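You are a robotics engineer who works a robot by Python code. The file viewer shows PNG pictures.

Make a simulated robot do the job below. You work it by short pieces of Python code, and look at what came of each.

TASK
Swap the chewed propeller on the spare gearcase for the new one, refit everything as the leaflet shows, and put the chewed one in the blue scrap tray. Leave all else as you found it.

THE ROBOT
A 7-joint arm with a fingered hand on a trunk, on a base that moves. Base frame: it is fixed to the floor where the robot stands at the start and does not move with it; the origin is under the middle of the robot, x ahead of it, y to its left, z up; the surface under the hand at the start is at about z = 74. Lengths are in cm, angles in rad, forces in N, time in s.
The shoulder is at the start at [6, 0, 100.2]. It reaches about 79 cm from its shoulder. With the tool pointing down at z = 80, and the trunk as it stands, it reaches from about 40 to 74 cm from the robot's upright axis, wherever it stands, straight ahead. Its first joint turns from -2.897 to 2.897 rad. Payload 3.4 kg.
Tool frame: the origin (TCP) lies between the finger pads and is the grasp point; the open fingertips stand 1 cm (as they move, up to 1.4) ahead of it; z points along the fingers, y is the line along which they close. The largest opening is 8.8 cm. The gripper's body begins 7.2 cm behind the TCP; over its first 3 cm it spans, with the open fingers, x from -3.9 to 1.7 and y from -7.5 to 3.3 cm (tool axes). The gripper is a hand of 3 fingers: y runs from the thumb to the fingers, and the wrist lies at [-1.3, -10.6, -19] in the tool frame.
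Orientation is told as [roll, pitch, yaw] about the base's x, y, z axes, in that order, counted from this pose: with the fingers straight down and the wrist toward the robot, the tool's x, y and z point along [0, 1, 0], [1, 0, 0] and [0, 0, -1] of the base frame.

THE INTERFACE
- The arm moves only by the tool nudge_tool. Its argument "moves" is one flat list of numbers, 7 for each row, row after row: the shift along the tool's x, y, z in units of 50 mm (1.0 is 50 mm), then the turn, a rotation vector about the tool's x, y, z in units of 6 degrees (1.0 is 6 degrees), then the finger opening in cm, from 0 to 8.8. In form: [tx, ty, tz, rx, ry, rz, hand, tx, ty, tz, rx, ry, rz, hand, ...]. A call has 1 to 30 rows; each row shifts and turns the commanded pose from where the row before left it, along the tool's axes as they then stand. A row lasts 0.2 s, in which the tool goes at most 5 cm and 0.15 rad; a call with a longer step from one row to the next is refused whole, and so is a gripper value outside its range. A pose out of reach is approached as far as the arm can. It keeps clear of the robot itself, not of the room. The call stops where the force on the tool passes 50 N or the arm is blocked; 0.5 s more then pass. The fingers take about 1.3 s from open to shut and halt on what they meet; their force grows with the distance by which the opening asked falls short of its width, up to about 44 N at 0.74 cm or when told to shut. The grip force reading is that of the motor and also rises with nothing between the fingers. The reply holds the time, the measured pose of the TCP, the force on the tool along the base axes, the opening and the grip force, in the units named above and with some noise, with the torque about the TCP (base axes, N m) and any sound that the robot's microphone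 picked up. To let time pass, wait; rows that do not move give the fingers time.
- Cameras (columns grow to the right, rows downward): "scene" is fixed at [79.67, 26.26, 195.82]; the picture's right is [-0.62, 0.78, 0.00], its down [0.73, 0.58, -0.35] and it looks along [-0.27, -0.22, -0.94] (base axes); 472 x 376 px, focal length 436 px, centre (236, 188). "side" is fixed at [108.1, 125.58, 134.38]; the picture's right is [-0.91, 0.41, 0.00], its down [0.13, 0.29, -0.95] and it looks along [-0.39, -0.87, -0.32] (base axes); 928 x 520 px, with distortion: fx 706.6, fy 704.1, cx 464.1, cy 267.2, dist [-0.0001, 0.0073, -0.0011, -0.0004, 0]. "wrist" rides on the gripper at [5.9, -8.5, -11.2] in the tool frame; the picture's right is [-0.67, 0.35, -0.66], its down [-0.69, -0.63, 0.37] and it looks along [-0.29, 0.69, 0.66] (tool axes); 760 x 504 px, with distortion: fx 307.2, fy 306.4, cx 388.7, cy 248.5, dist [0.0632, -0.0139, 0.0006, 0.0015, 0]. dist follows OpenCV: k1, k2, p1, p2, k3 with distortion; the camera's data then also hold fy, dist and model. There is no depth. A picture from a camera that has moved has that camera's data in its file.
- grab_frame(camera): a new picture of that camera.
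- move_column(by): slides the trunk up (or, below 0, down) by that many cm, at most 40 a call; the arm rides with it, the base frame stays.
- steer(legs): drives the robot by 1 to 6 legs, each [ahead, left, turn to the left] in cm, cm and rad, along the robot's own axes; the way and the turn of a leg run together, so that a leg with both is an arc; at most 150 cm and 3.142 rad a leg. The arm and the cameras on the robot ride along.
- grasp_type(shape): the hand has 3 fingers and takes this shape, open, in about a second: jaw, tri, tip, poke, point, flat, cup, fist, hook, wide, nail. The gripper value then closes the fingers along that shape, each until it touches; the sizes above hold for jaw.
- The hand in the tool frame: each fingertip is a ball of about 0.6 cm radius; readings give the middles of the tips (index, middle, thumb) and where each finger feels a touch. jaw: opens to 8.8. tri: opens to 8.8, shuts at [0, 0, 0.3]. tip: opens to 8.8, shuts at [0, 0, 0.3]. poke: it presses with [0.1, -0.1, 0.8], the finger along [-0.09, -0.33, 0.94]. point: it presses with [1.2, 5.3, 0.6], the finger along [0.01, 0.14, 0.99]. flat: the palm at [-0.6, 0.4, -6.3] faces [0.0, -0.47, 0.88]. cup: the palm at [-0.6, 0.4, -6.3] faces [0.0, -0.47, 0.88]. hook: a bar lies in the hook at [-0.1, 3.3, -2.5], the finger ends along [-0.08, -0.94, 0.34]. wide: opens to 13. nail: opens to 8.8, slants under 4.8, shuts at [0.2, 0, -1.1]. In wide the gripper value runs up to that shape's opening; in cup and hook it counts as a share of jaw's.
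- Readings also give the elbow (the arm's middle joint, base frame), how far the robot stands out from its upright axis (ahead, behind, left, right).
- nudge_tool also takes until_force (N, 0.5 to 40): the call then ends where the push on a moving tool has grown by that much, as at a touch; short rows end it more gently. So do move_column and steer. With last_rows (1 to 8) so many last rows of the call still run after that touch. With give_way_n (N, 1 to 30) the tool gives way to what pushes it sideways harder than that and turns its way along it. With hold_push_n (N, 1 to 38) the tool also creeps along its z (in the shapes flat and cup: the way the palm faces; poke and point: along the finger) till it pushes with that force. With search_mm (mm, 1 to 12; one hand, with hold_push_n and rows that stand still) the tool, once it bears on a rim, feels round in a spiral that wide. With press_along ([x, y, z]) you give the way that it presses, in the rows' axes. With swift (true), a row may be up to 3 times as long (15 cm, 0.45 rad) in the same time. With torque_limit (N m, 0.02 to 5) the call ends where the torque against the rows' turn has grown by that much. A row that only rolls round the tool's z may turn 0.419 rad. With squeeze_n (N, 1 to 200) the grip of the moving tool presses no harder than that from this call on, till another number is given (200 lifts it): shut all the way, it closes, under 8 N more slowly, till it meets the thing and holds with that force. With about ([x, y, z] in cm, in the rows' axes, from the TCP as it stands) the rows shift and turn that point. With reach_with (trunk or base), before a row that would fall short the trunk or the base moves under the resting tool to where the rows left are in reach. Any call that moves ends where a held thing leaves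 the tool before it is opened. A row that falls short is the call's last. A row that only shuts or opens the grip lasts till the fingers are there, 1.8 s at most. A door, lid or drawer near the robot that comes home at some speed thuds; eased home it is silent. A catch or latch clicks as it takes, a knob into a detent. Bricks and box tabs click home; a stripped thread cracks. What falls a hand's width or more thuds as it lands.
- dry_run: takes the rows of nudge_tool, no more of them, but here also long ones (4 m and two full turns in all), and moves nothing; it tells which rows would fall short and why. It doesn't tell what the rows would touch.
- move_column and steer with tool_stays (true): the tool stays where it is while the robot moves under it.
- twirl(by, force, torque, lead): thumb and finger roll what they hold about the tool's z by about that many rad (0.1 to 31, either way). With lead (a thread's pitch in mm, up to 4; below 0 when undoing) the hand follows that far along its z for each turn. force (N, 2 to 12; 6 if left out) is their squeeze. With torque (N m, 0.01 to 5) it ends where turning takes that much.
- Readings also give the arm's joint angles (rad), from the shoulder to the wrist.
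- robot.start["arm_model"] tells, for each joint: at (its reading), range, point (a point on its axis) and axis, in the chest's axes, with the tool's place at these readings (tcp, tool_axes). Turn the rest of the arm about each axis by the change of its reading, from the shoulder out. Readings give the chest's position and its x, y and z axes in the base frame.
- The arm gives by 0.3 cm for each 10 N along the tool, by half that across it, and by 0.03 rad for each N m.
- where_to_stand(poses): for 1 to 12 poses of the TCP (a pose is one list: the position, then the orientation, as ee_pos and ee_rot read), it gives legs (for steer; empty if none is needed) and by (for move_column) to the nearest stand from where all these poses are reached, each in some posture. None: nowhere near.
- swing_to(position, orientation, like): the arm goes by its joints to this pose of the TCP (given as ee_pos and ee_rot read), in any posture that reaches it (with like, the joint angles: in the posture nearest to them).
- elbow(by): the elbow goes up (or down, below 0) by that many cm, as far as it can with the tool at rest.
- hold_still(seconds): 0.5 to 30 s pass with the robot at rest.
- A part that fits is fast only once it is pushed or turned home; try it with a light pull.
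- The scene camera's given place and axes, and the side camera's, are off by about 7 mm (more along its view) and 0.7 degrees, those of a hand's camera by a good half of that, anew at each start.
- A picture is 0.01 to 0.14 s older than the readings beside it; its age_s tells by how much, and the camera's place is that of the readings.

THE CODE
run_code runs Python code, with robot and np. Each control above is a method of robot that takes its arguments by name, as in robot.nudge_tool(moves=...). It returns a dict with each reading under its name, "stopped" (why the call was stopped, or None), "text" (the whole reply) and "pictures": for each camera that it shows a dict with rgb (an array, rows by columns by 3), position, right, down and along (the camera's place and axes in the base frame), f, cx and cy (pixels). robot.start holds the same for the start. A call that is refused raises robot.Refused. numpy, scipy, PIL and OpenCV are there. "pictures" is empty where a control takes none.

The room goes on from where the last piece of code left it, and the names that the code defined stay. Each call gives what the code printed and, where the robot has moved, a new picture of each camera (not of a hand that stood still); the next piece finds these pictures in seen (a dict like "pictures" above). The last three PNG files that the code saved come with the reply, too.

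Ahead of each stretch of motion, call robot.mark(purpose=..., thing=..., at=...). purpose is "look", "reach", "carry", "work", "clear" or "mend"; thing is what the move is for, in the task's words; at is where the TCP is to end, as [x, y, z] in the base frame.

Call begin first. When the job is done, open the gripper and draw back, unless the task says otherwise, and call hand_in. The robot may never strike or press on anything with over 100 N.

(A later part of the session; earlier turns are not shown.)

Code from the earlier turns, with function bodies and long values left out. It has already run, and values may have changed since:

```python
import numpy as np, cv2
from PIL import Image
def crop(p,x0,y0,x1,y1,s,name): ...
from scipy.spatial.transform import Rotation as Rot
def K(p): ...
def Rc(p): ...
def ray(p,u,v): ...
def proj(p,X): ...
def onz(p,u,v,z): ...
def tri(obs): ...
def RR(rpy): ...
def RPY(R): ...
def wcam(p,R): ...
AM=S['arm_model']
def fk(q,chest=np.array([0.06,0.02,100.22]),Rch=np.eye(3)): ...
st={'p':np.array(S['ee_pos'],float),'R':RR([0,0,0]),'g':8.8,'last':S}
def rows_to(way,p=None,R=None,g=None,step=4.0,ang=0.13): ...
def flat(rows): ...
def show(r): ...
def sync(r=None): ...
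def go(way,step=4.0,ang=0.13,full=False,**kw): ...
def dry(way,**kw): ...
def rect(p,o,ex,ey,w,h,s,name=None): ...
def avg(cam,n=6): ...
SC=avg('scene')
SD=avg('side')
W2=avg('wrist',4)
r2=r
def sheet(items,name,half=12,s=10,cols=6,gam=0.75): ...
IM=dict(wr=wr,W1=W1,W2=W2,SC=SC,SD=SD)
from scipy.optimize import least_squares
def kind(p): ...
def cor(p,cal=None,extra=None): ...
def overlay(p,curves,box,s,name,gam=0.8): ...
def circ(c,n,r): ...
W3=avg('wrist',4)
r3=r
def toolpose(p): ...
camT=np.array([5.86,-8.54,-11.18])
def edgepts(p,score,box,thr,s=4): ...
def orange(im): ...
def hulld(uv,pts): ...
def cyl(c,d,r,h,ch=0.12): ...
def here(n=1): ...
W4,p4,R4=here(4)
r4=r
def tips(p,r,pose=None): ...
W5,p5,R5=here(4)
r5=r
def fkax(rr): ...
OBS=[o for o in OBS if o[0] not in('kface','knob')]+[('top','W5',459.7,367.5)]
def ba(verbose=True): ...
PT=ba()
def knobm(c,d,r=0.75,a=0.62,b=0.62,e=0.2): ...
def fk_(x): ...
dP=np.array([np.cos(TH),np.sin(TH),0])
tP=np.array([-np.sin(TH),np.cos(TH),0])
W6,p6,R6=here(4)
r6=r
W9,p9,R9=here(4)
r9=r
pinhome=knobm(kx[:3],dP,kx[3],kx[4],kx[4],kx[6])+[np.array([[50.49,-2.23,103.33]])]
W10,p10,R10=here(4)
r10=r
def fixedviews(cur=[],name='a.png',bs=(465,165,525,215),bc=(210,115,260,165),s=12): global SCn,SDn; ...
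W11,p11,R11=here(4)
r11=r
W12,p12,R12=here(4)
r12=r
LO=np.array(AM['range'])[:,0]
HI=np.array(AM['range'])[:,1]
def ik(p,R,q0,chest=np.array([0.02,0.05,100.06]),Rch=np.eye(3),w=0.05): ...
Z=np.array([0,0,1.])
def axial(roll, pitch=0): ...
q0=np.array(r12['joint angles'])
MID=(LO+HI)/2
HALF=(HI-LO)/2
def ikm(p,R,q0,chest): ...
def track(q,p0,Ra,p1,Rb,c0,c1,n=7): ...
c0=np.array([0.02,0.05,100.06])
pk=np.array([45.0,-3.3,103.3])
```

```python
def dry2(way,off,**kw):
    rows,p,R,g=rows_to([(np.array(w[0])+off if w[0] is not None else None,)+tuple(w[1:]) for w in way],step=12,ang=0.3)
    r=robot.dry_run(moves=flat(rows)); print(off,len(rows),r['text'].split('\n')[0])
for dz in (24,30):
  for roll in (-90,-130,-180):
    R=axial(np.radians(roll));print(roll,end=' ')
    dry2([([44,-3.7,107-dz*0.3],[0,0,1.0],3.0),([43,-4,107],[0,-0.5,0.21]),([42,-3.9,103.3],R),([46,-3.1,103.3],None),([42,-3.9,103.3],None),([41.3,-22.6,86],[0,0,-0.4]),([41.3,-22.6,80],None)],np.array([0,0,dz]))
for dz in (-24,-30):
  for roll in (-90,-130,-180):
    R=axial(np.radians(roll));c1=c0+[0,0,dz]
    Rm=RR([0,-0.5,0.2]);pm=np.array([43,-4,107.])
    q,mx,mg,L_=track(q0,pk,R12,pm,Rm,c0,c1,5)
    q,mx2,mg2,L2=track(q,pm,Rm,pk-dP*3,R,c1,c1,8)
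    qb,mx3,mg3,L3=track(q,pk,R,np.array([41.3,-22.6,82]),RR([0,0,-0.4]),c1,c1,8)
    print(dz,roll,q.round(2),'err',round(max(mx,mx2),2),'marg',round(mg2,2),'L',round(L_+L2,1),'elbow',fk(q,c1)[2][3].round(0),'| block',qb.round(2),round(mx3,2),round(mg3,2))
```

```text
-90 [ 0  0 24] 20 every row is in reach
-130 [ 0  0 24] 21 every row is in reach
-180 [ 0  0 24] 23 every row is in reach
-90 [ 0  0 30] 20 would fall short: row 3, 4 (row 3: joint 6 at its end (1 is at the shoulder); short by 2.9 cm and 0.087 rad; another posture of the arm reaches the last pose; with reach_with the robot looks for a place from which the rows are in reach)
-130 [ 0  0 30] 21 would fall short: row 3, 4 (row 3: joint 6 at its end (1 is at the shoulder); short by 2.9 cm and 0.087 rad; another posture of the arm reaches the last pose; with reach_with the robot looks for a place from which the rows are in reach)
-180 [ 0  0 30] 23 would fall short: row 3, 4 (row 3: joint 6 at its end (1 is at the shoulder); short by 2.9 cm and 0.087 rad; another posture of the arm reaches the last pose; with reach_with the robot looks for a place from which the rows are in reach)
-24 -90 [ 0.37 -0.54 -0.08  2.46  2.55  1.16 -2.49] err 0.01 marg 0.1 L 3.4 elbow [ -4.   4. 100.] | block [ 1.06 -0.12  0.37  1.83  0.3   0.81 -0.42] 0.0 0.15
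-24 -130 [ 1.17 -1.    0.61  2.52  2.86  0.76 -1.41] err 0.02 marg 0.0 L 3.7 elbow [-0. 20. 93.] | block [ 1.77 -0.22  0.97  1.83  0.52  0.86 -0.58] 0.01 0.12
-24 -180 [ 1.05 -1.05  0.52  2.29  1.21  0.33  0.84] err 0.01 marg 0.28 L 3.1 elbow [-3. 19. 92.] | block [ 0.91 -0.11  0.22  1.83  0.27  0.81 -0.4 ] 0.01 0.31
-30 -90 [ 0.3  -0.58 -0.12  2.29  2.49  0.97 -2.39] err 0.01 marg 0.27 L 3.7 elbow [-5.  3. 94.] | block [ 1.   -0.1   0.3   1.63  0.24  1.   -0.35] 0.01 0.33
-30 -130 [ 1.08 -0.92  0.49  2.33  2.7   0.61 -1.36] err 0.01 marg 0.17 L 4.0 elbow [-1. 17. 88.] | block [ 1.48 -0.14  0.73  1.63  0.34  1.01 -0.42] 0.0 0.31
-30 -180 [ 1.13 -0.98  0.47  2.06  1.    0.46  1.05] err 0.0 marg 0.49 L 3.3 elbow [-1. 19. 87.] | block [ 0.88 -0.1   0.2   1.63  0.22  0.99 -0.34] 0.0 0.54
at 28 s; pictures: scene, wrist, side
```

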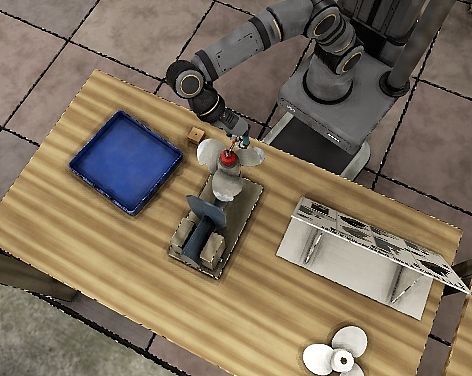

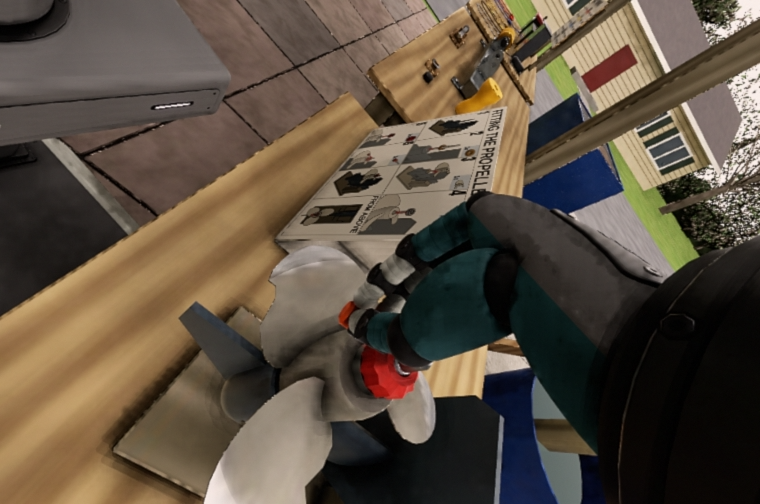

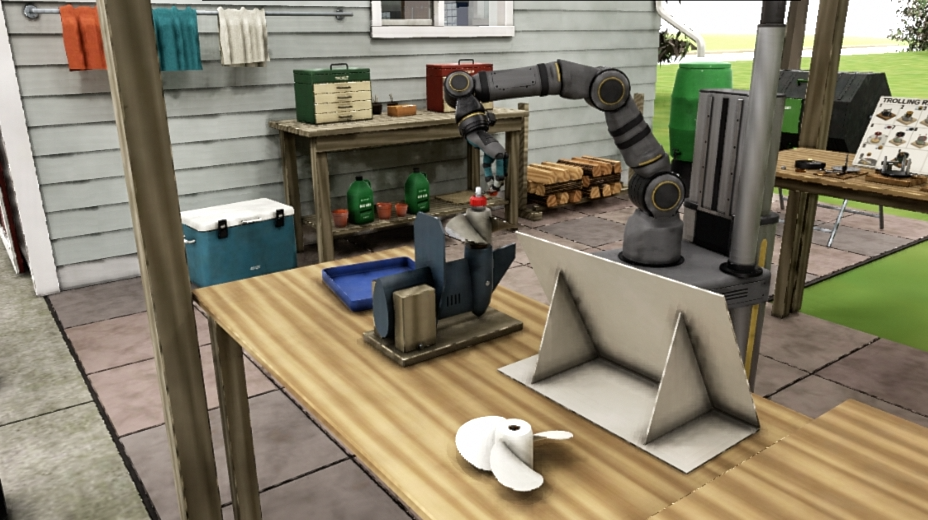

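```python
st['p']=p12.copy();st['R']=R12.copy()
robot.mark(purpose='mend',thing='cross pin',at=[41.3,-4.05,103.3])
r=go([(None,None,1.4),(p12+[0,0,0.8],None,3.0),([44.3,-3.6,107],[0,0,1.6],3.2),([43,-4,108],[0,-0.5,0.21],3.4)])
r=robot.move_column(by=-25,tool_stays=True);show(r);print(r['text'])
W13,p13,R13=here(4);r13=r;st['p']=p13.copy();st['R']=R13.copy();print(p13,RPY(R13))
RA=axial(np.pi)
dry([([41.3,-4.05,103.3],RA,3.4),([46,-3.1,103.3],None),([42,-3.9,103.3],None),([41.3,-22.6,86],[0,0,-0.4]),([41.3,-22.6,80],None)],step=12,ang=0.3)
```

```text
{'stopped': None, 'clock': 32.6, 'ee_pos': [42.85, -3.8, 107.9], 'ee_rot': [-0.004, -0.502, 0.215], 'force': [0.4, -0.2, 0.4], 'moment': [0.03, -0.02, 0.01], 'grip_width': 3.41, 'grasp_force': 0.0, 'joint angles': [0.342, -0.506, -0.073, 2.351, 1.182, 0.588, -1.435]}
{'stopped': None, 'clock': 36.8, 'ee_pos': [42.96, -3.91, 107.85], 'ee_rot': [-0.002, -0.502, 0.213], 'force': [0.3, 0.1, -0.6], 'moment': [0.03, 0.03, 0.01], 'grip_width': 3.41, 'grasp_force': 0.0, 'joint angles': [0.581, -0.29, 0.094, 1.346, 0.717, 1.148, -0.653]}
clock: 36.8
ee_pos: [42.96, -3.91, 107.85]
ee_rot: [-0.002, -0.502, 0.213]
force: [0.3, 0.1, -0.6]
moment: [0.03, 0.03, 0.01]
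grip_width: 3.41
grasp_force: 0.0
shape: jaw
fingertips: [[0.56, 2.37, 0.29], [-1.05, 2.28, 0.21], [0.02, -2.51, 0.26]]
joint angles: [0.581, -0.29, 0.094, 1.346, 0.717, 1.148, -0.653]
elbow: [2.48, 2.52, 101.23]
trunk travel left (down, up): [-22.5, 36.5]
robot x, y, heading: [-0.07, 0.12, -0.002]
stands out: [46.7, 24.5, 24.0, 23.7]
chest position: [-0.05, 0.09, 75.38]
chest axes: [[1.0, 0.0, 0.0007], [0.0, 1.0, -0.0005], [-0.0007, 0.0005, 1.0]]
[ 42.923  -3.947 107.987] [-0.    -0.5    0.213]
16 every row is in reach
fingertips at the last pose, as now bent (base frame): [[43.7, -23.0, 79.6], [43.1, -24.4, 79.6], [39.1, -21.6, 79.7]]
at 37 s; pictures: scene, wrist, side
```

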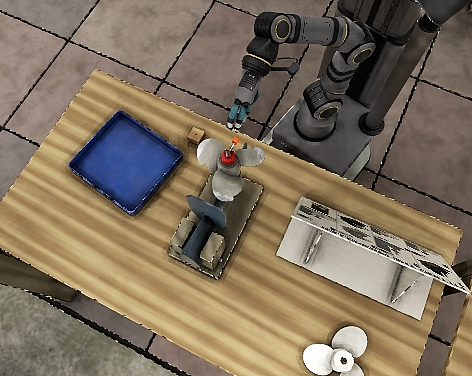

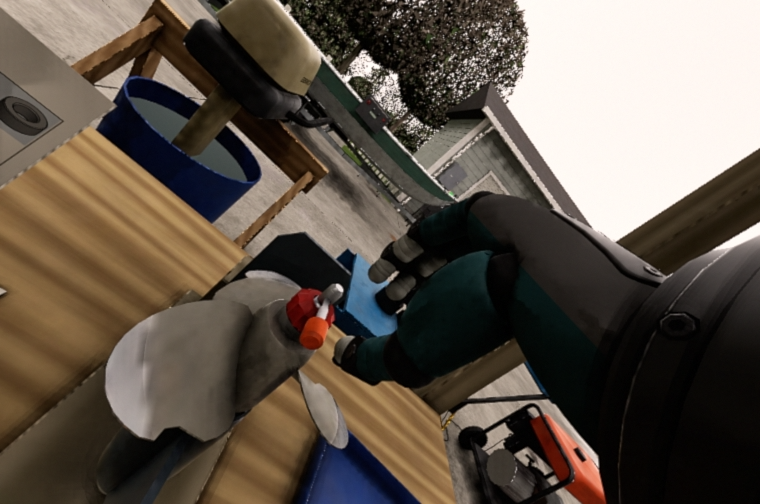

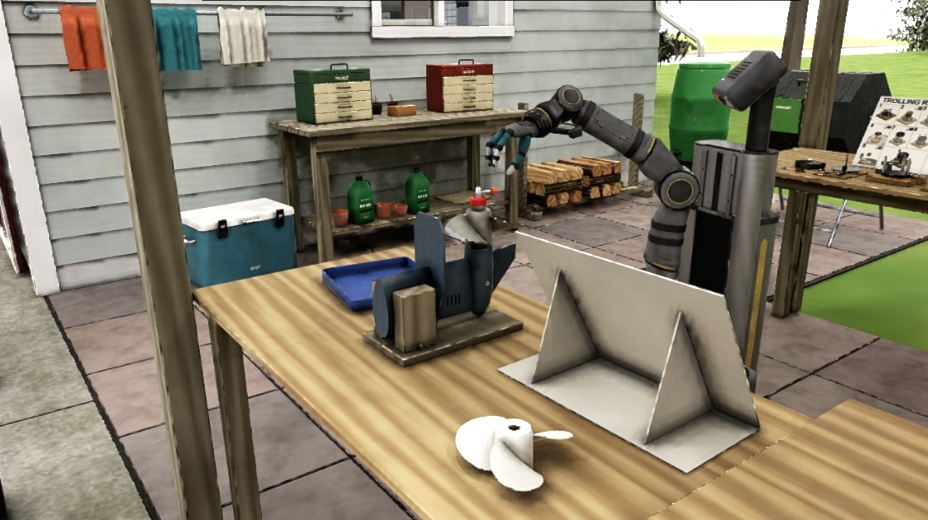

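```python
pre=np.array([45.2,-3.2,103.15])-dP*3.2-RA@np.array([-0.15,0.06,0])
robot.mark(purpose='reach',thing='cross pin',at=list(pre+dP*3))
r=go([(pre,RA,3.2)],full=True)
W14,p14,R14=here(4);r14=r;print(p14,Rot.from_matrix(RA.T@R14).as_rotvec(),st['p'])
fixedviews(pinhome[-1:])
a=overlay(cor(W14),[PT['top'][None]],(270,260,390,380),6,None);b=overlay(cor(W13),[PT['top'][None]],(260,255,380,375),6,None)
Image.fromarray(np.hstack([a,b])).save('b.png')
```

```text
clock: 39.2
ee_pos: [42.52, -3.86, 105.71]
ee_rot: [0.907, -0.572, -0.694]
force: [0.3, 1.0, -0.1]
moment: [-0.01, 0.0, -0.01]
grip_width: 3.35
grasp_force: 0.0
shape: jaw
fingertips: [[0.56, 2.37, 0.29], [-1.05, 2.28, 0.21], [-0.02, -2.29, 0.27]]
joint angles: [0.541, -0.641, 0.066, 1.965, 1.023, 0.572, -0.215]
elbow: [-4.69, 6.63, 98.29]
out of reach, approached as far as the arm can: row 8 (row 8: the arm would meet the robot's body; short by 0.3 cm and 0.105 rad)
joints allow a turn about the tool's z of: [0.0, 0.0]
trunk travel left (down, up): [-22.5, 36.5]
robot x, y, heading: [-0.07, 0.12, -0.002]
stands out: [45.2, 24.5, 24.0, 23.7]
chest position: [0.03, 0.08, 75.12]
chest axes: [[1.0, 0.0, 0.0009], [0.0, 1.0, -0.0006], [-0.0009, 0.0006, 1.0]]
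[ 42.44   -3.798 105.838] [ 0.438 -0.43  -0.735] [ 42.058  -3.808 103.3  ]
at 39 s; pictures: scene, wrist, side, a.png, b.png
```

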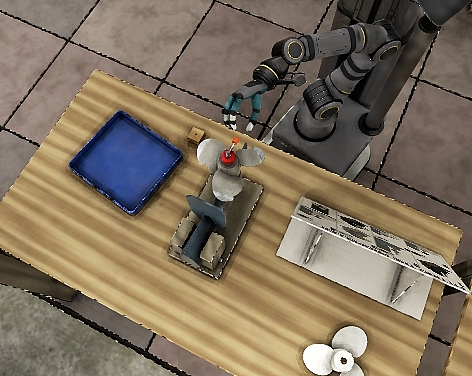

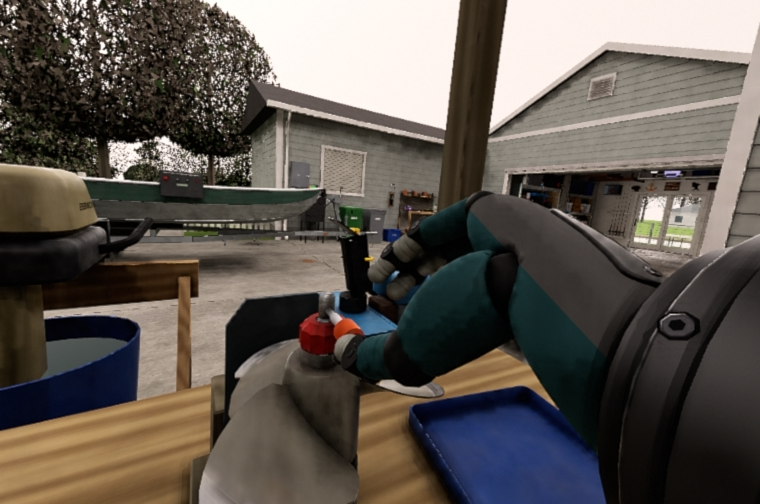

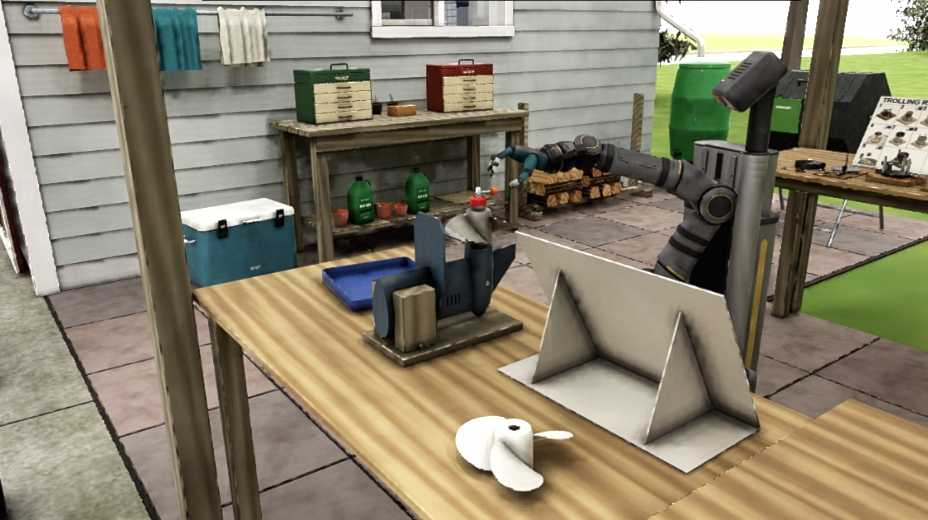

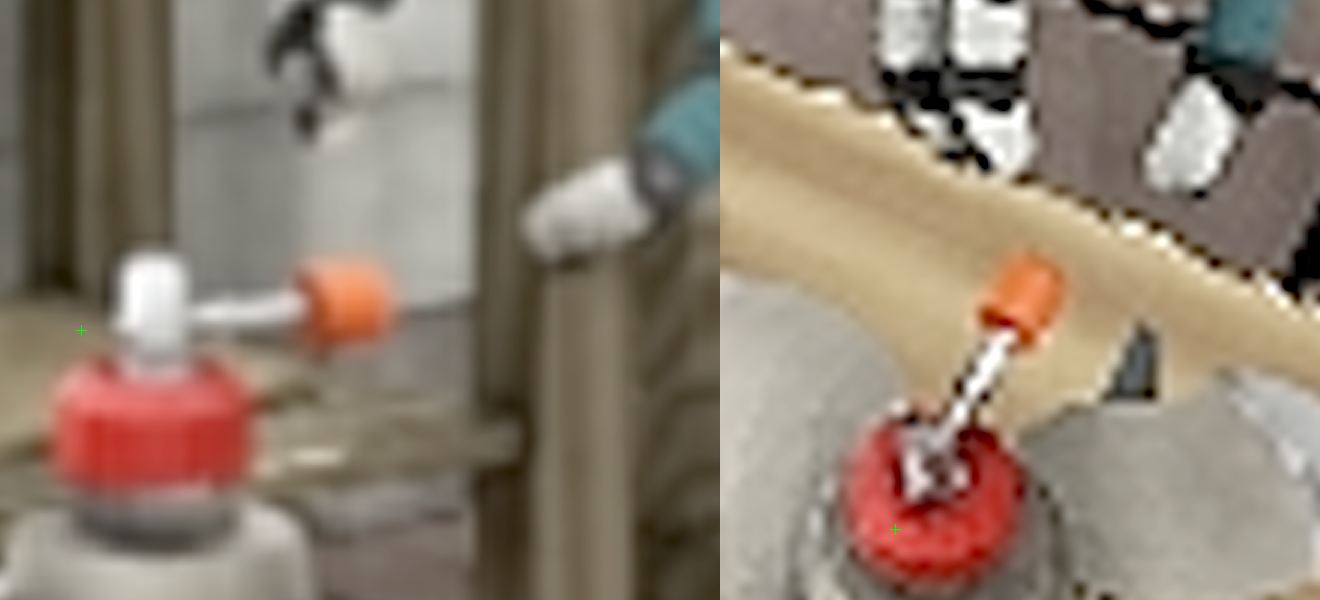

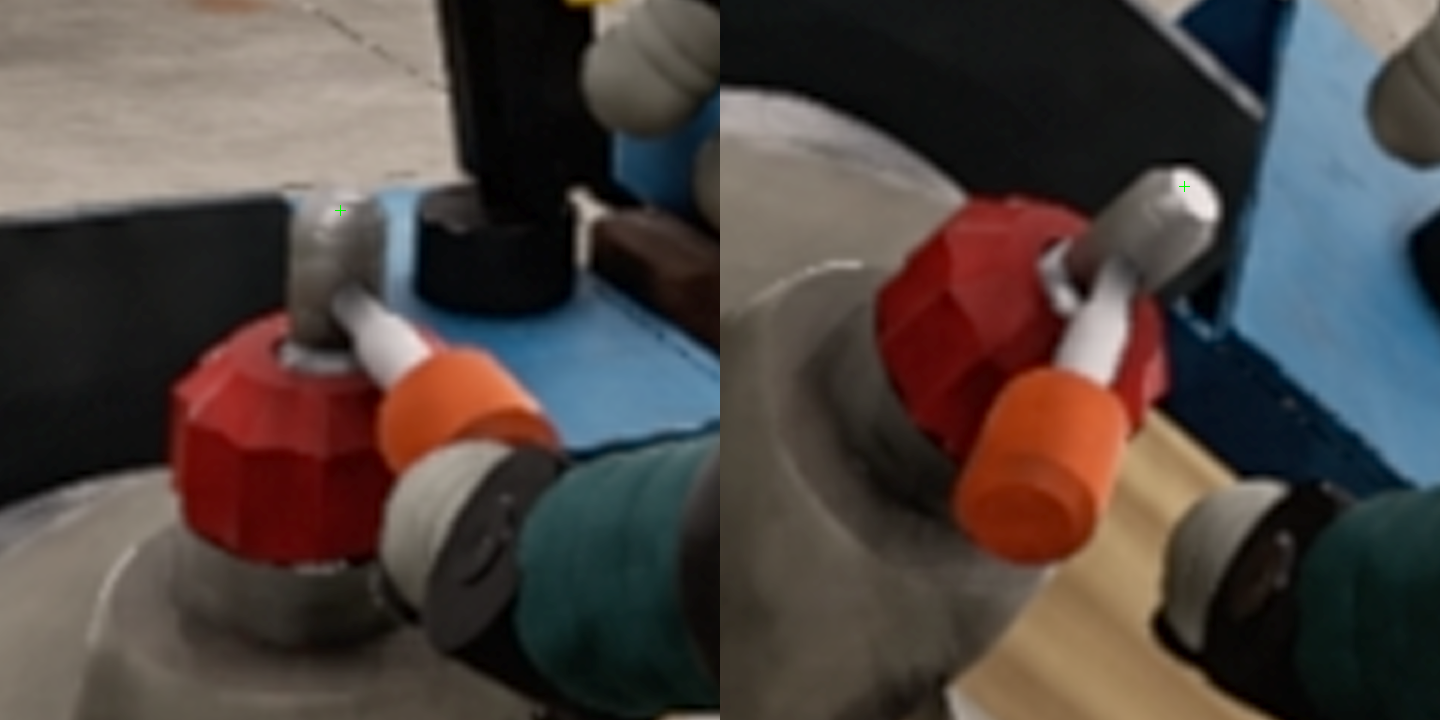

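```python
st['p']=p14.copy();st['R']=R14.copy();st['g']=3.3
def dry3(way,off):
    w0=[(st['p']+off,None)] if np.any(off) else []
    rows,p,R,g=rows_to(w0+[(np.array(w[0])+off if w[0] is not None else None,)+tuple(w[1:]) for w in way],step=4.9,ang=0.145)
    r=robot.dry_run(moves=flat(rows[:30])); print(off,len(rows),r['text'].split('\n')[0])
for off in ([0,0,0],[0,0,6],[0,0,10],[6,0,0],[10,0,0]):
    dry3([(pre,RA,3.2),(pre+dP*4,None),(pre-dP,None),([41.3,-22.6,88],[0,0,-0.4])],np.array(off,float))
```

```text
[0. 0. 0.] 23 would fall short: row 1, 2, 3, 4, 5, 6, 7, 10, 21, 22, 23 (row 1: the arm would meet the robot's body; short by 0.3 cm and 0.122 rad; another posture of the arm reaches the last pose; with reach_with the robot looks for a place from which the rows are in reach)
[0. 0. 6.] 25 would fall short: row 3 (row 3: the arm would meet the robot's body; short by 0.2 cm and 0.07 rad; another posture of the arm reaches the last pose; with reach_with the robot looks for a place from which the rows are in reach)
[ 0.  0. 10.] 26 would fall short: row 6, 7, 8, 9, 10, 20, 21, 22, 23, 24, 25, 26 (row 6: the arm would meet the robot's body; short by 0.3 cm and 0.14 rad; another posture of the arm reaches the last pose; with reach_with the robot looks for a place from which the rows are in reach)
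[6. 0. 0.] 25 every row is in reach
[10.  0.  0.] 26 every row is in reach
at 39 s; pictures: scene, wrist, side
```

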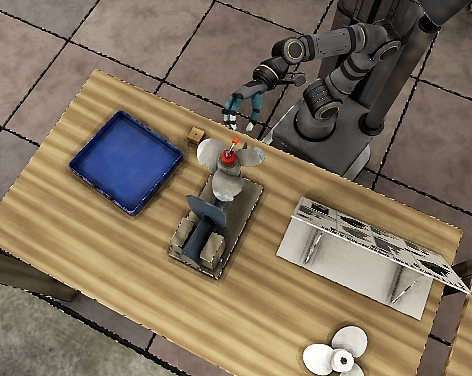

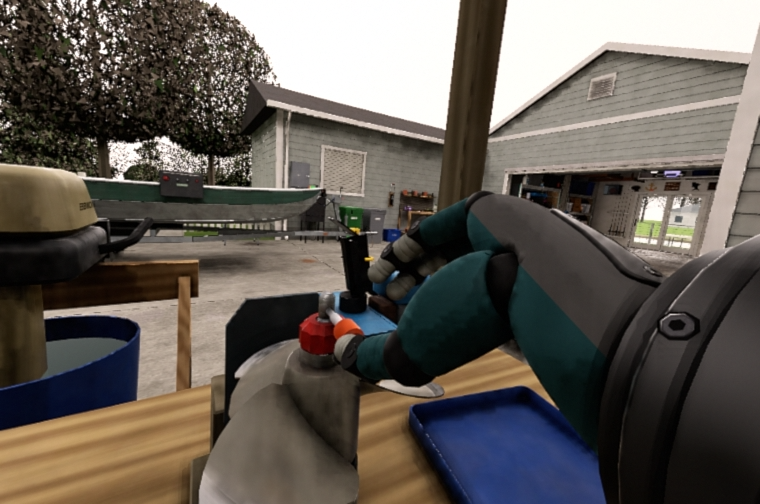

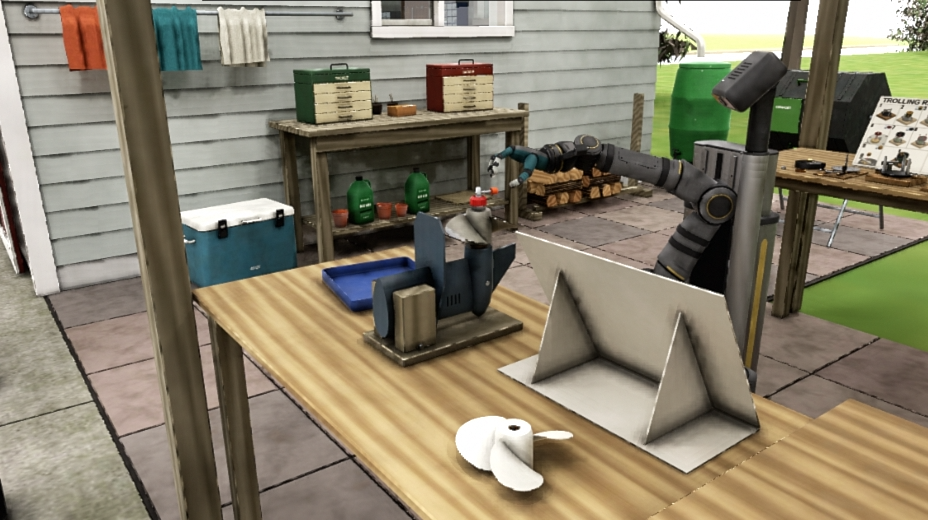

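```python
dry3([(pre,RA,3.2),(pre+dP*4,None),(pre-dP,None),([41.3,-22.6,88],[0,0,-0.4])],np.array([8,5,0.]))
r=robot.steer(legs=[[-8,-5,0]],tool_stays=True);print(r['text'])
W15,p15,R15=here(1);st['p']=p15.copy();st['R']=R15.copy();print(p15)
rows,_,_,_=rows_to([(pre,RA,3.2)]);t=robot.dry_run(moves=flat(rows))['text'];print(t)
if 'every row' in t:
    r=go([(pre,RA,3.2)],full=True)
    W14b,p14b,R14b=here(4);r14b=r;print(p14b,Rot.from_matrix(RA.T@R14b).as_rotvec(),st['p'])
    overlay(cor(W14b),[PT['top'][None]],(270,250,420,380),7,'b.png')
```

```text
[8. 5. 0.] 25 would fall short: row 5 (row 5: the arm would meet the robot's body; short by 0.3 cm and 0.105 rad; another posture of the arm reaches the last pose; with reach_with the robot looks for a place from which the rows are in reach)
clock: 41.8
ee_pos: [42.71, -3.8, 105.6]
ee_rot: [0.907, -0.571, -0.694]
force: [0.5, 0.6, -0.1]
moment: [-0.01, 0.02, 0.0]
grip_width: 3.35
grasp_force: 0.0
shape: jaw
fingertips: [[0.56, 2.37, 0.29], [-1.05, 2.28, 0.21], [-0.02, -2.29, 0.27]]
joint angles: [0.623, -0.433, 0.367, 1.801, 0.927, 0.365, -0.033]
elbow: [-7.64, 1.2, 100.12]
trunk travel left (down, up): [-22.5, 36.5]
robot x, y, heading: [-7.94, -4.4, 0.003]
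stands out: [53.3, 27.1, 27.9, 27.9]
chest position: [-8.01, -4.86, 75.13]
chest axes: [[1.0, 0.0, 0.0006], [0.0, 1.0, -0.0006], [-0.0006, 0.0006, 1.0]]
[ 42.813  -3.799 105.69 ]
every row is in reach
fingertips at the last pose, as now bent (base frame): [[42.7, -6.0, 103.7], [42.7, -6.0, 102.2], [41.6, -1.5, 103.2]]
clock: 46.2
ee_pos: [41.91, -3.79, 103.58]
ee_rot: [1.498, -0.117, -1.281]
force: [0.2, -0.6, -0.7]
moment: [0.01, 0.0, -0.01]
grip_width: 3.3
grasp_force: 0.1
shape: jaw
fingertips: [[0.49, 2.2, 0.35], [-0.91, 2.19, 0.38], [-0.02, -2.29, 0.27]]
joint angles: [0.574, -0.543, 0.555, 2.037, -1.309, 0.276, 3.016]
elbow: [-10.08, 2.49, 98.91]
out of reach, approached as far as the arm can: row 8 (row 8: the arm would meet the robot's body; short by 0.3 cm and 0.122 rad)
joints allow a turn about the tool's z of: [2.443, 0.0]
trunk travel left (down, up): [-22.5, 36.5]
robot x, y, heading: [-7.93, -4.39, 0.003]
stands out: [51.8, 27.1, 27.9, 27.9]
chest position: [-8.0, -4.84, 75.15]
chest axes: [[1.0, 0.0, 0.0007], [0.0, 1.0, -0.0007], [-0.0007, 0.0007, 1.0]]
[ 42.017  -3.822 103.626] [ 0.075 -0.068 -0.118] [ 42.058  -3.808 103.3  ]
at 46 s; pictures: scene, wrist, side, b.png
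```

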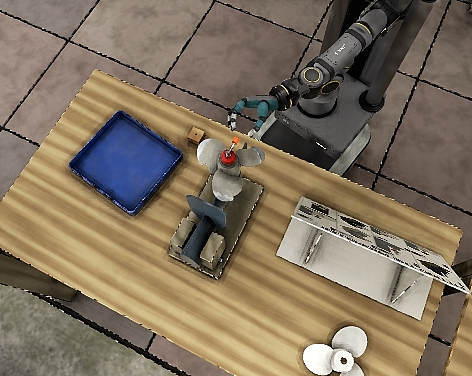

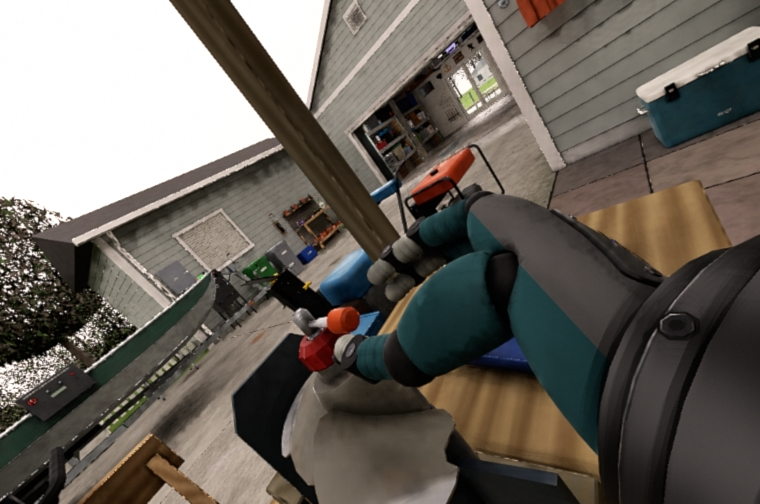

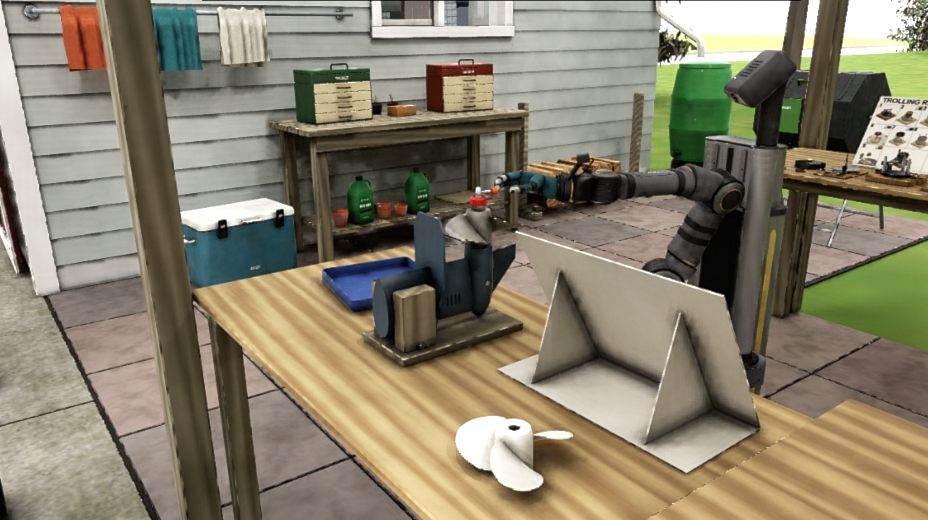

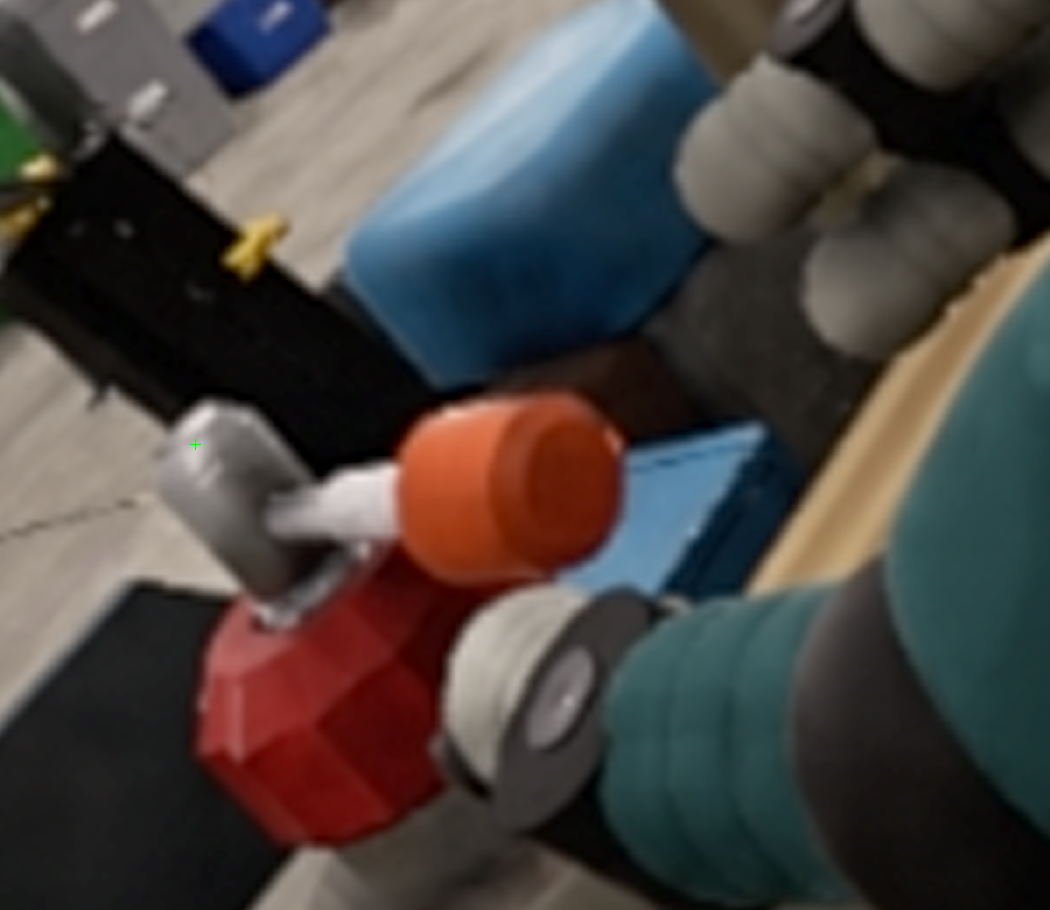

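```python
IM.update(W13=W13,W14=W14,W14b=W14b,W9=W9,W10=W10)
def topm(c): return [circ(c,Z,0.36),circ(c-Z*0.3,Z,0.55),circ(c-Z*1.6,Z,0.55)]
ims=[]
for k in ('W5','W13','W14','W14b'):
    c=cor(IM[k]);u,v=proj(c,PT['top']-Z*0.6)[0].round().astype(int);print(k,u-22,v-22,proj(c,PT['top'])[0])
    ims.append(np.vstack([overlay(c,[],(u-22,v-22,u+22,v+22),8,None),overlay(c,topm(PT['top']),(u-22,v-22,u+22,v+22),8,None)]))
Image.fromarray(np.hstack(ims)).save('a.png')
k3=np.array([45.2,-3.2,103.15]);ims=[]
for k in ('W13','W14','W14b'):
    c=cor(IM[k]);u,v=proj(c,k3)[0].round().astype(int);print(k,u-25,v-25)
    ims.append(np.array(overlay(c,knobm(k3,dP,0.727,.62,.62,.2),(u-25,v-25,u+25,v+25),9,None)))
Image.fromarray(np.hstack(ims)).save('b.png')
```

```text
W5 428 347 [459.744 367.368]
W13 309 269 [337.367 286.123]
W14 304 282 [326.701 295.117]
W14b 282 298 [297.914 313.495]
W13 288 304
W14 322 310
W14b 318 295
at 46 s; pictures: a.png, b.png
```

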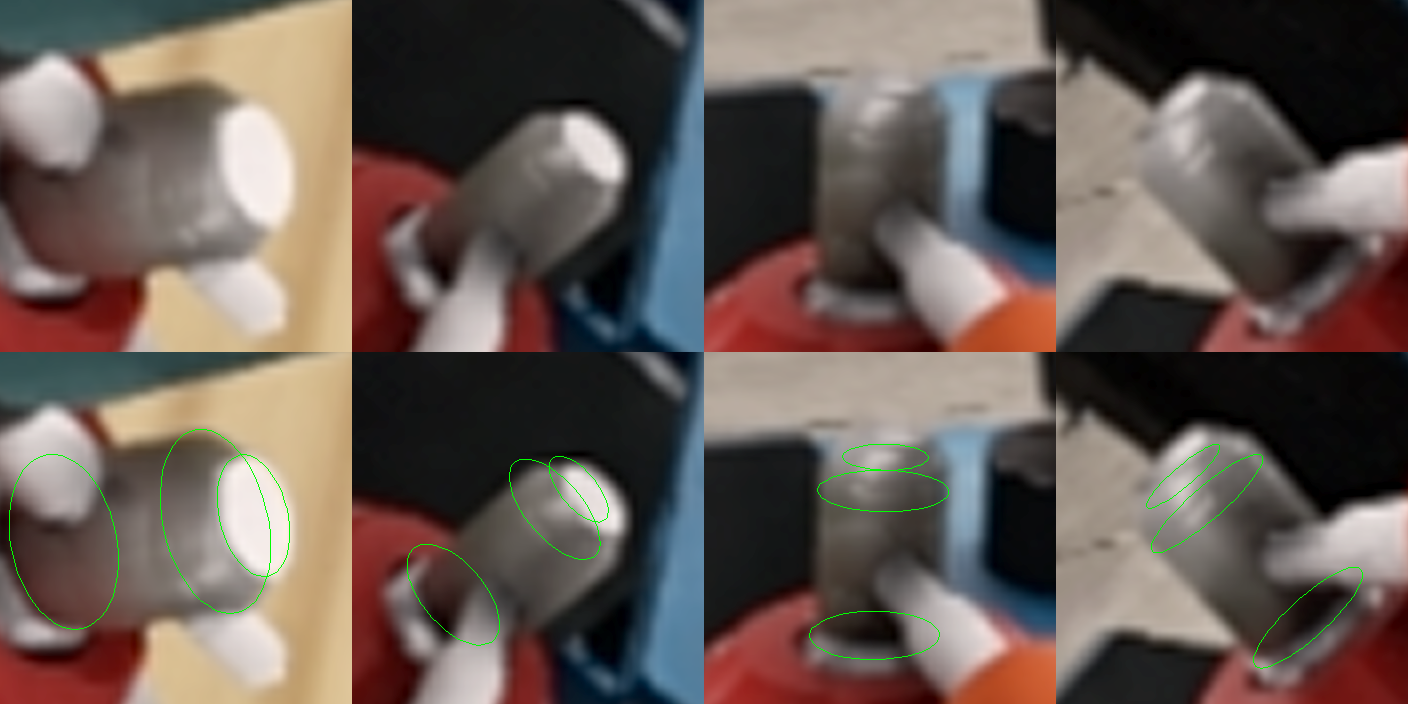

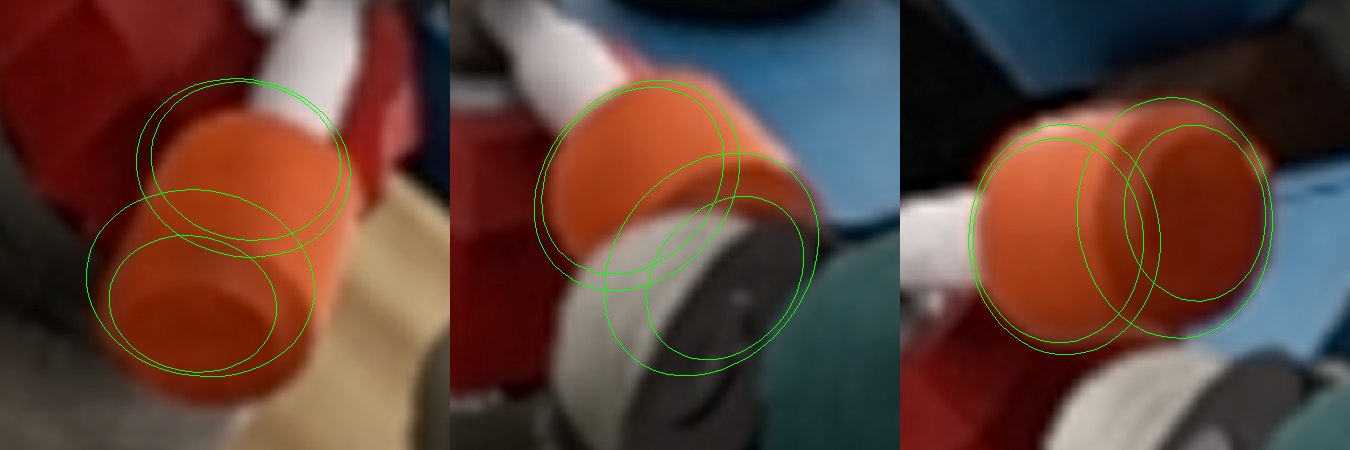

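```python
for nm,w,rr in (('W2',W2,r2),('W3',W3,r3),('W4',W4,r4),('W5',W5,r5),('W6',W6,r6),('W9',W9,r9),('W10',W10,r10),('W11',W11,r11),('W12',W12,r12),('W13',W13,r13),('W14',W14,r14),('W14b',W14b,r14b)):
    a,R=toolpose(w);f,Rf,_=fk(rr['joint angles'],np.array(rr['chest position']),np.array(rr['chest axes']).T)
    print(nm,'cam-read',(a-rr['ee_pos']).round(2),'cam-fk',(a-f).round(2),'fk-read',(f-rr['ee_pos']).round(2),(Rot.from_matrix(R@RR(rr['ee_rot']).T).as_rotvec()*1000).round(1))
SDn=avg('side',8);SCn=avg('scene',8)
def shift(a,b,box):
    x0,y0,x1,y1=box;A=cv2.cvtColor(a['rgb'],cv2.COLOR_RGB2GRAY)[y0:y1,x0:x1].astype(np.float32);B=cv2.cvtColor(b['rgb'],cv2.COLOR_RGB2GRAY)[y0:y1,x0:x1].astype(np.float32)
    M=np.eye(2,3,dtype=np.float32);cc,M=cv2.findTransformECC(A,B,M,cv2.MOTION_TRANSLATION);return M[:,2].round(2),round(cc,3)
print('side',shift(SD,SDn,(440,195,500,250)),shift(SD,SDn,(365,290,500,365)),'scene',shift(SC,SCn,(168,165,260,280)))
for k in ('W9','W10'): print(k,proj(cor(IM[k]),PT['top']))
print((330+770/6,260+585/6),(330+808/6,260+580/6))
```

```text
W2 cam-read [-0.09 -0.1  -0.01] cam-fk [-0.02  0.03  0.07] fk-read [-0.07 -0.13 -0.08] [-0.1  1.1 -0.6]
W3 cam-read [ 0.15 -0.08  0.09] cam-fk [0.05 0.03 0.16] fk-read [ 0.09 -0.11 -0.07] [ 1.1  0.8 -2.3]
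W4 cam-read [ 0.02 -0.11  0.14] cam-fk [-0.04 -0.08  0.1 ] fk-read [ 0.06 -0.03  0.04] [ 0.4  1.8 -1.4]
W5 cam-read [0.03 0.01 0.03] cam-fk [-0.05 -0.02  0.11] fk-read [ 0.09  0.03 -0.08] [0.1 1.5 0.5]
W6 cam-read [ 0.06 -0.19  0.09] cam-fk [ 0.01 -0.07  0.13] fk-read [ 0.05 -0.12 -0.04] [ 2.8  2.6 -1.8]
W9 cam-read [-0.   -0.03  0.07] cam-fk [-0.07 -0.14  0.1 ] fk-read [ 0.06  0.11 -0.03] [ 2.2  1.7 -0.3]
W10 cam-read [-0.12 -0.09  0.15] cam-fk [-0.16 -0.06  0.1 ] fk-read [ 0.04 -0.03  0.05] [ 2.2  1.8 -1.8]
W11 cam-read [ 0.08 -0.04  0.04] cam-fk [-0.04 -0.04  0.12] fk-read [ 0.13 -0.   -0.08] [ 1.9  2.4 -0.6]
W12 cam-read [ 0.01 -0.13  0.03] cam-fk [-0.06 -0.13  0.09] fk-read [ 0.07 -0.   -0.06] [-0.7  1.6  0.2]
W13 cam-read [-0.04 -0.04  0.14] cam-fk [-0.09 -0.14 -0.01] fk-read [0.05 0.1  0.15] [1.1 2.1 0.5]
W14 cam-read [-0.08  0.06  0.13] cam-fk [-0.19 -0.02  0.11] fk-read [0.11 0.08 0.01] [ 2.6 -0.7  1.5]
W14b cam-read [ 0.11 -0.03  0.05] cam-fk [-0.05 -0.09  0.03] fk-read [0.16 0.06 0.02] [ 1.5  0.8 -0.2]
side (array([ 0.04, -0.  ], dtype=float32), 0.998) (array([ 0.  , -0.02], dtype=float32), 0.999) scene (array([-0.  , -0.03], dtype=float32), 0.997)
W9 [[457.945 355.653]]
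W10 [[464.412 356.277]]
(458.33333333333337, 357.5) (464.66666666666663, 356.6666666666667)
at 46 s; pictures: none, as the robot has not moved
```

```python
IM['SDa']=SDn;IM['SCa']=SCn
OBS+=[('top','W13',339.1,287.4),('top','W14',326.4,293.2),('top','W14b',297,310.3),('top','W9',458.3,357.5),('top','W10',464.7,356.7),('kf','W13',309.9,341.2),('kf','W14b',352.1,318.9),
('kc','W13',313,332.3),('kc','W14b',343.2,319.2),('kc','SDa',494,190.2),('kc','SCa',235.2,139.8)]
PT=ba()
kc=PT['kc'];print(PT['kf']-kc)
o,d=ray(cor(W14b),343.2,319.2);kc=o+d*((kc-o)@d);print(kc)
st['p']=p14b.copy();st['R']=R14b.copy()
for rz in (-0.3,-0.5,-0.7):
    RA2=RA@Rot.from_rotvec([0,0,rz]).as_matrix();g=kc-RA2@np.array([-0.15,0.05,0.2])
    dry3([(g-dP*2,RA2,3.0),(g,None),(g-dP*2.5,None),([41.3,-22.6,88],[0,0,-0.4])],np.zeros(3))
```

```text
{'w': array([ 0.406, -0.115, -0.207,  0.004, -0.003, -0.001]), 'SC': array([-0.042, -0.007, -0.794, -0.008, -0.014, -0.008]), 'SD': array([-0.06 , -0.058, -0.356,  0.   , -0.008,  0.001])} [5.17  4.077 3.147]
rms 0.4607218466704057 [(('A', 'W2'), array([-2.4, -0.6])), (('C', 'SC'), array([ 1.3, -0.4])), (('D', 'W2'), array([1.2, 0.8]))]
rings [[-0.5, -0.2], [-0.2, -0.2], [0.3, -0.7], [-0.3, 0.3], [-0.0, -0.2], [0.1, 0.2], [-0.1, 0.2], [0.3, -0.1], [0.1, -0.5], [0.0, -0.0], [-0.0, 0.4], [-0.2, -0.0], [-0.4, 0.3], [-0.1, 0.2], [-0.4, -0.4]]
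{'A': [36.4, 13.91, 74.43], 'B': [50.92, 17.74, 100.33], 'C': [40.34, 58.12, 100.43], 'D': [25.92, 54.58, 74.37], 'E': [54.9, 18.79, 74.19], 'F': [41.42, 3.79, 75.54], 'G': [45.17, -11.63, 75.3], 'H': [39.43, -5.04, 87.39], 'I': [44.64, 59.39, 74.4], 'blk': [41.32, -22.65, 76.93], 'kc': [45.05, -3.3, 103.18], 'kf': [44.55, -3.53, 102.98], 'new': [66.65, 48.01, 80.91], 'top': [49.03, -2.53, 104.44]}
sd [0.028 0.041 0.055 0.002 0.001 0.001] wrist shift in tool [-0.133  0.07  -0.445]
[-0.494 -0.228 -0.2  ]
[ 45.065  -3.26  103.2  ]
[0. 0. 0.] 16 would fall short: row 1, 2, 3 (row 1: the arm would meet the robot's body; short by 0.5 cm and 0.105 rad; another posture of the arm reaches the last pose; with reach_with the robot looks for a place from which the rows are in reach)
[0. 0. 0.] 17 would fall short: row 1, 2, 3, 4 (row 1: the arm would meet the robot's body; short by 0.3 cm and 0.14 rad; another posture of the arm reaches the last pose; with reach_with the robot looks for a place from which the rows are in reach)
[0. 0. 0.] 18 would fall short: row 1, 2, 3, 4, 5, 6 (row 1: the arm would meet the robot's body; short by 0.2 cm and 0.122 rad; another posture of the arm reaches the last pose; with reach_with the robot looks for a place from which the rows are in reach)
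at 46 s; pictures: scene, wrist, side
```

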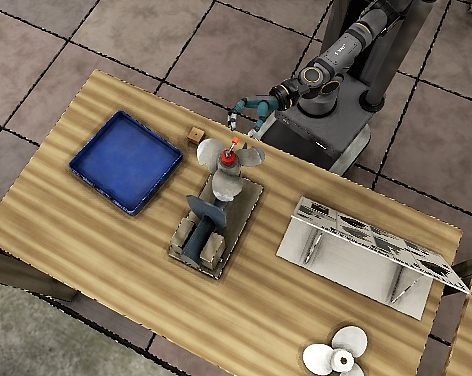

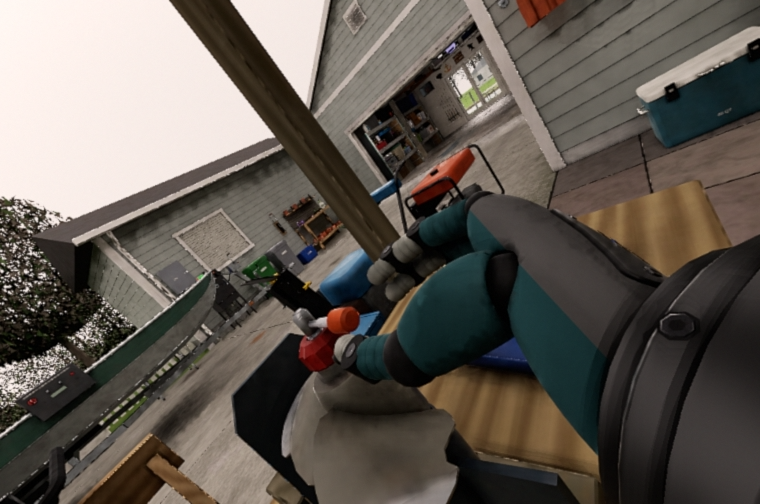

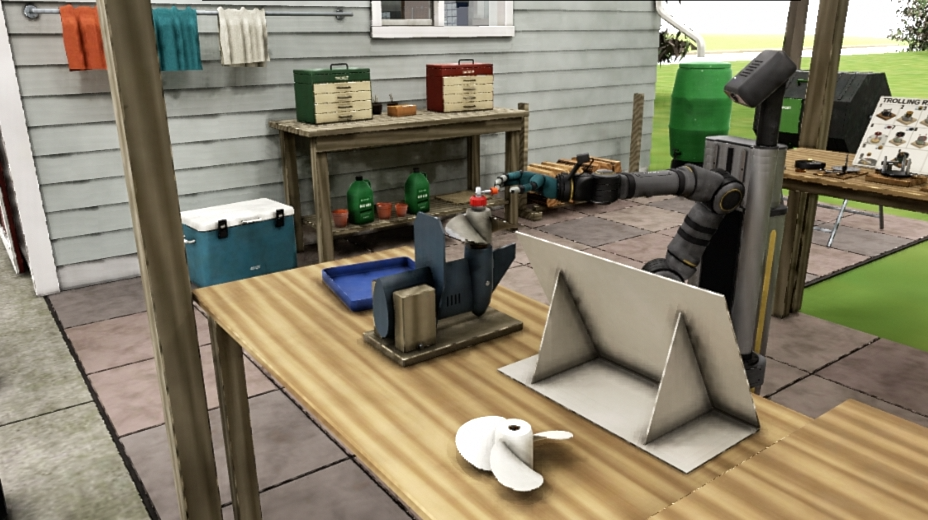

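```python
for rz in (-0.15,-0.3,-0.5):
  for fw in (1.0,):
    RA2=RA@Rot.from_rotvec([0,0,rz]).as_matrix();g=kc-RA2@np.array([-0.15,0.05,0.2])
    print(rz,end=' ');dry3([(g-dP*fw,None,3.0),(g,RA2,3.0),(g-dP*1.0,None),(g-dP*1.8,None),([43.5,-12,106],[0.9,-0.6,-0.8]),([41.3,-22.6,88],[0,0,-0.4])],np.zeros(3))
print(r14b['joint angles'])
```

```text
-0.15 [0. 0. 0.] 18 would fall short: row 1, 2 (row 1: the arm would meet the robot's body; short by 1.8 cm and 0.0 rad; another posture of the arm reaches the last pose; with reach_with the robot looks for a place from which the rows are in reach)
-0.3 [0. 0. 0.] 18 would fall short: row 1, 2, 3 (row 1: the arm would meet the robot's body; short by 1.8 cm and 0.0 rad; another posture of the arm reaches the last pose; with reach_with the robot looks for a place from which the rows are in reach)
-0.5 [0. 0. 0.] 19 would fall short: row 1, 2, 3, 4 (row 1: the arm would meet the robot's body; short by 1.8 cm and 0.0 rad; another posture of the arm reaches the last pose; with reach_with the robot looks for a place from which the rows are in reach)
[0.574, -0.543, 0.555, 2.037, -1.309, 0.276, 3.016]
at 46 s; pictures: scene, wrist, side
```

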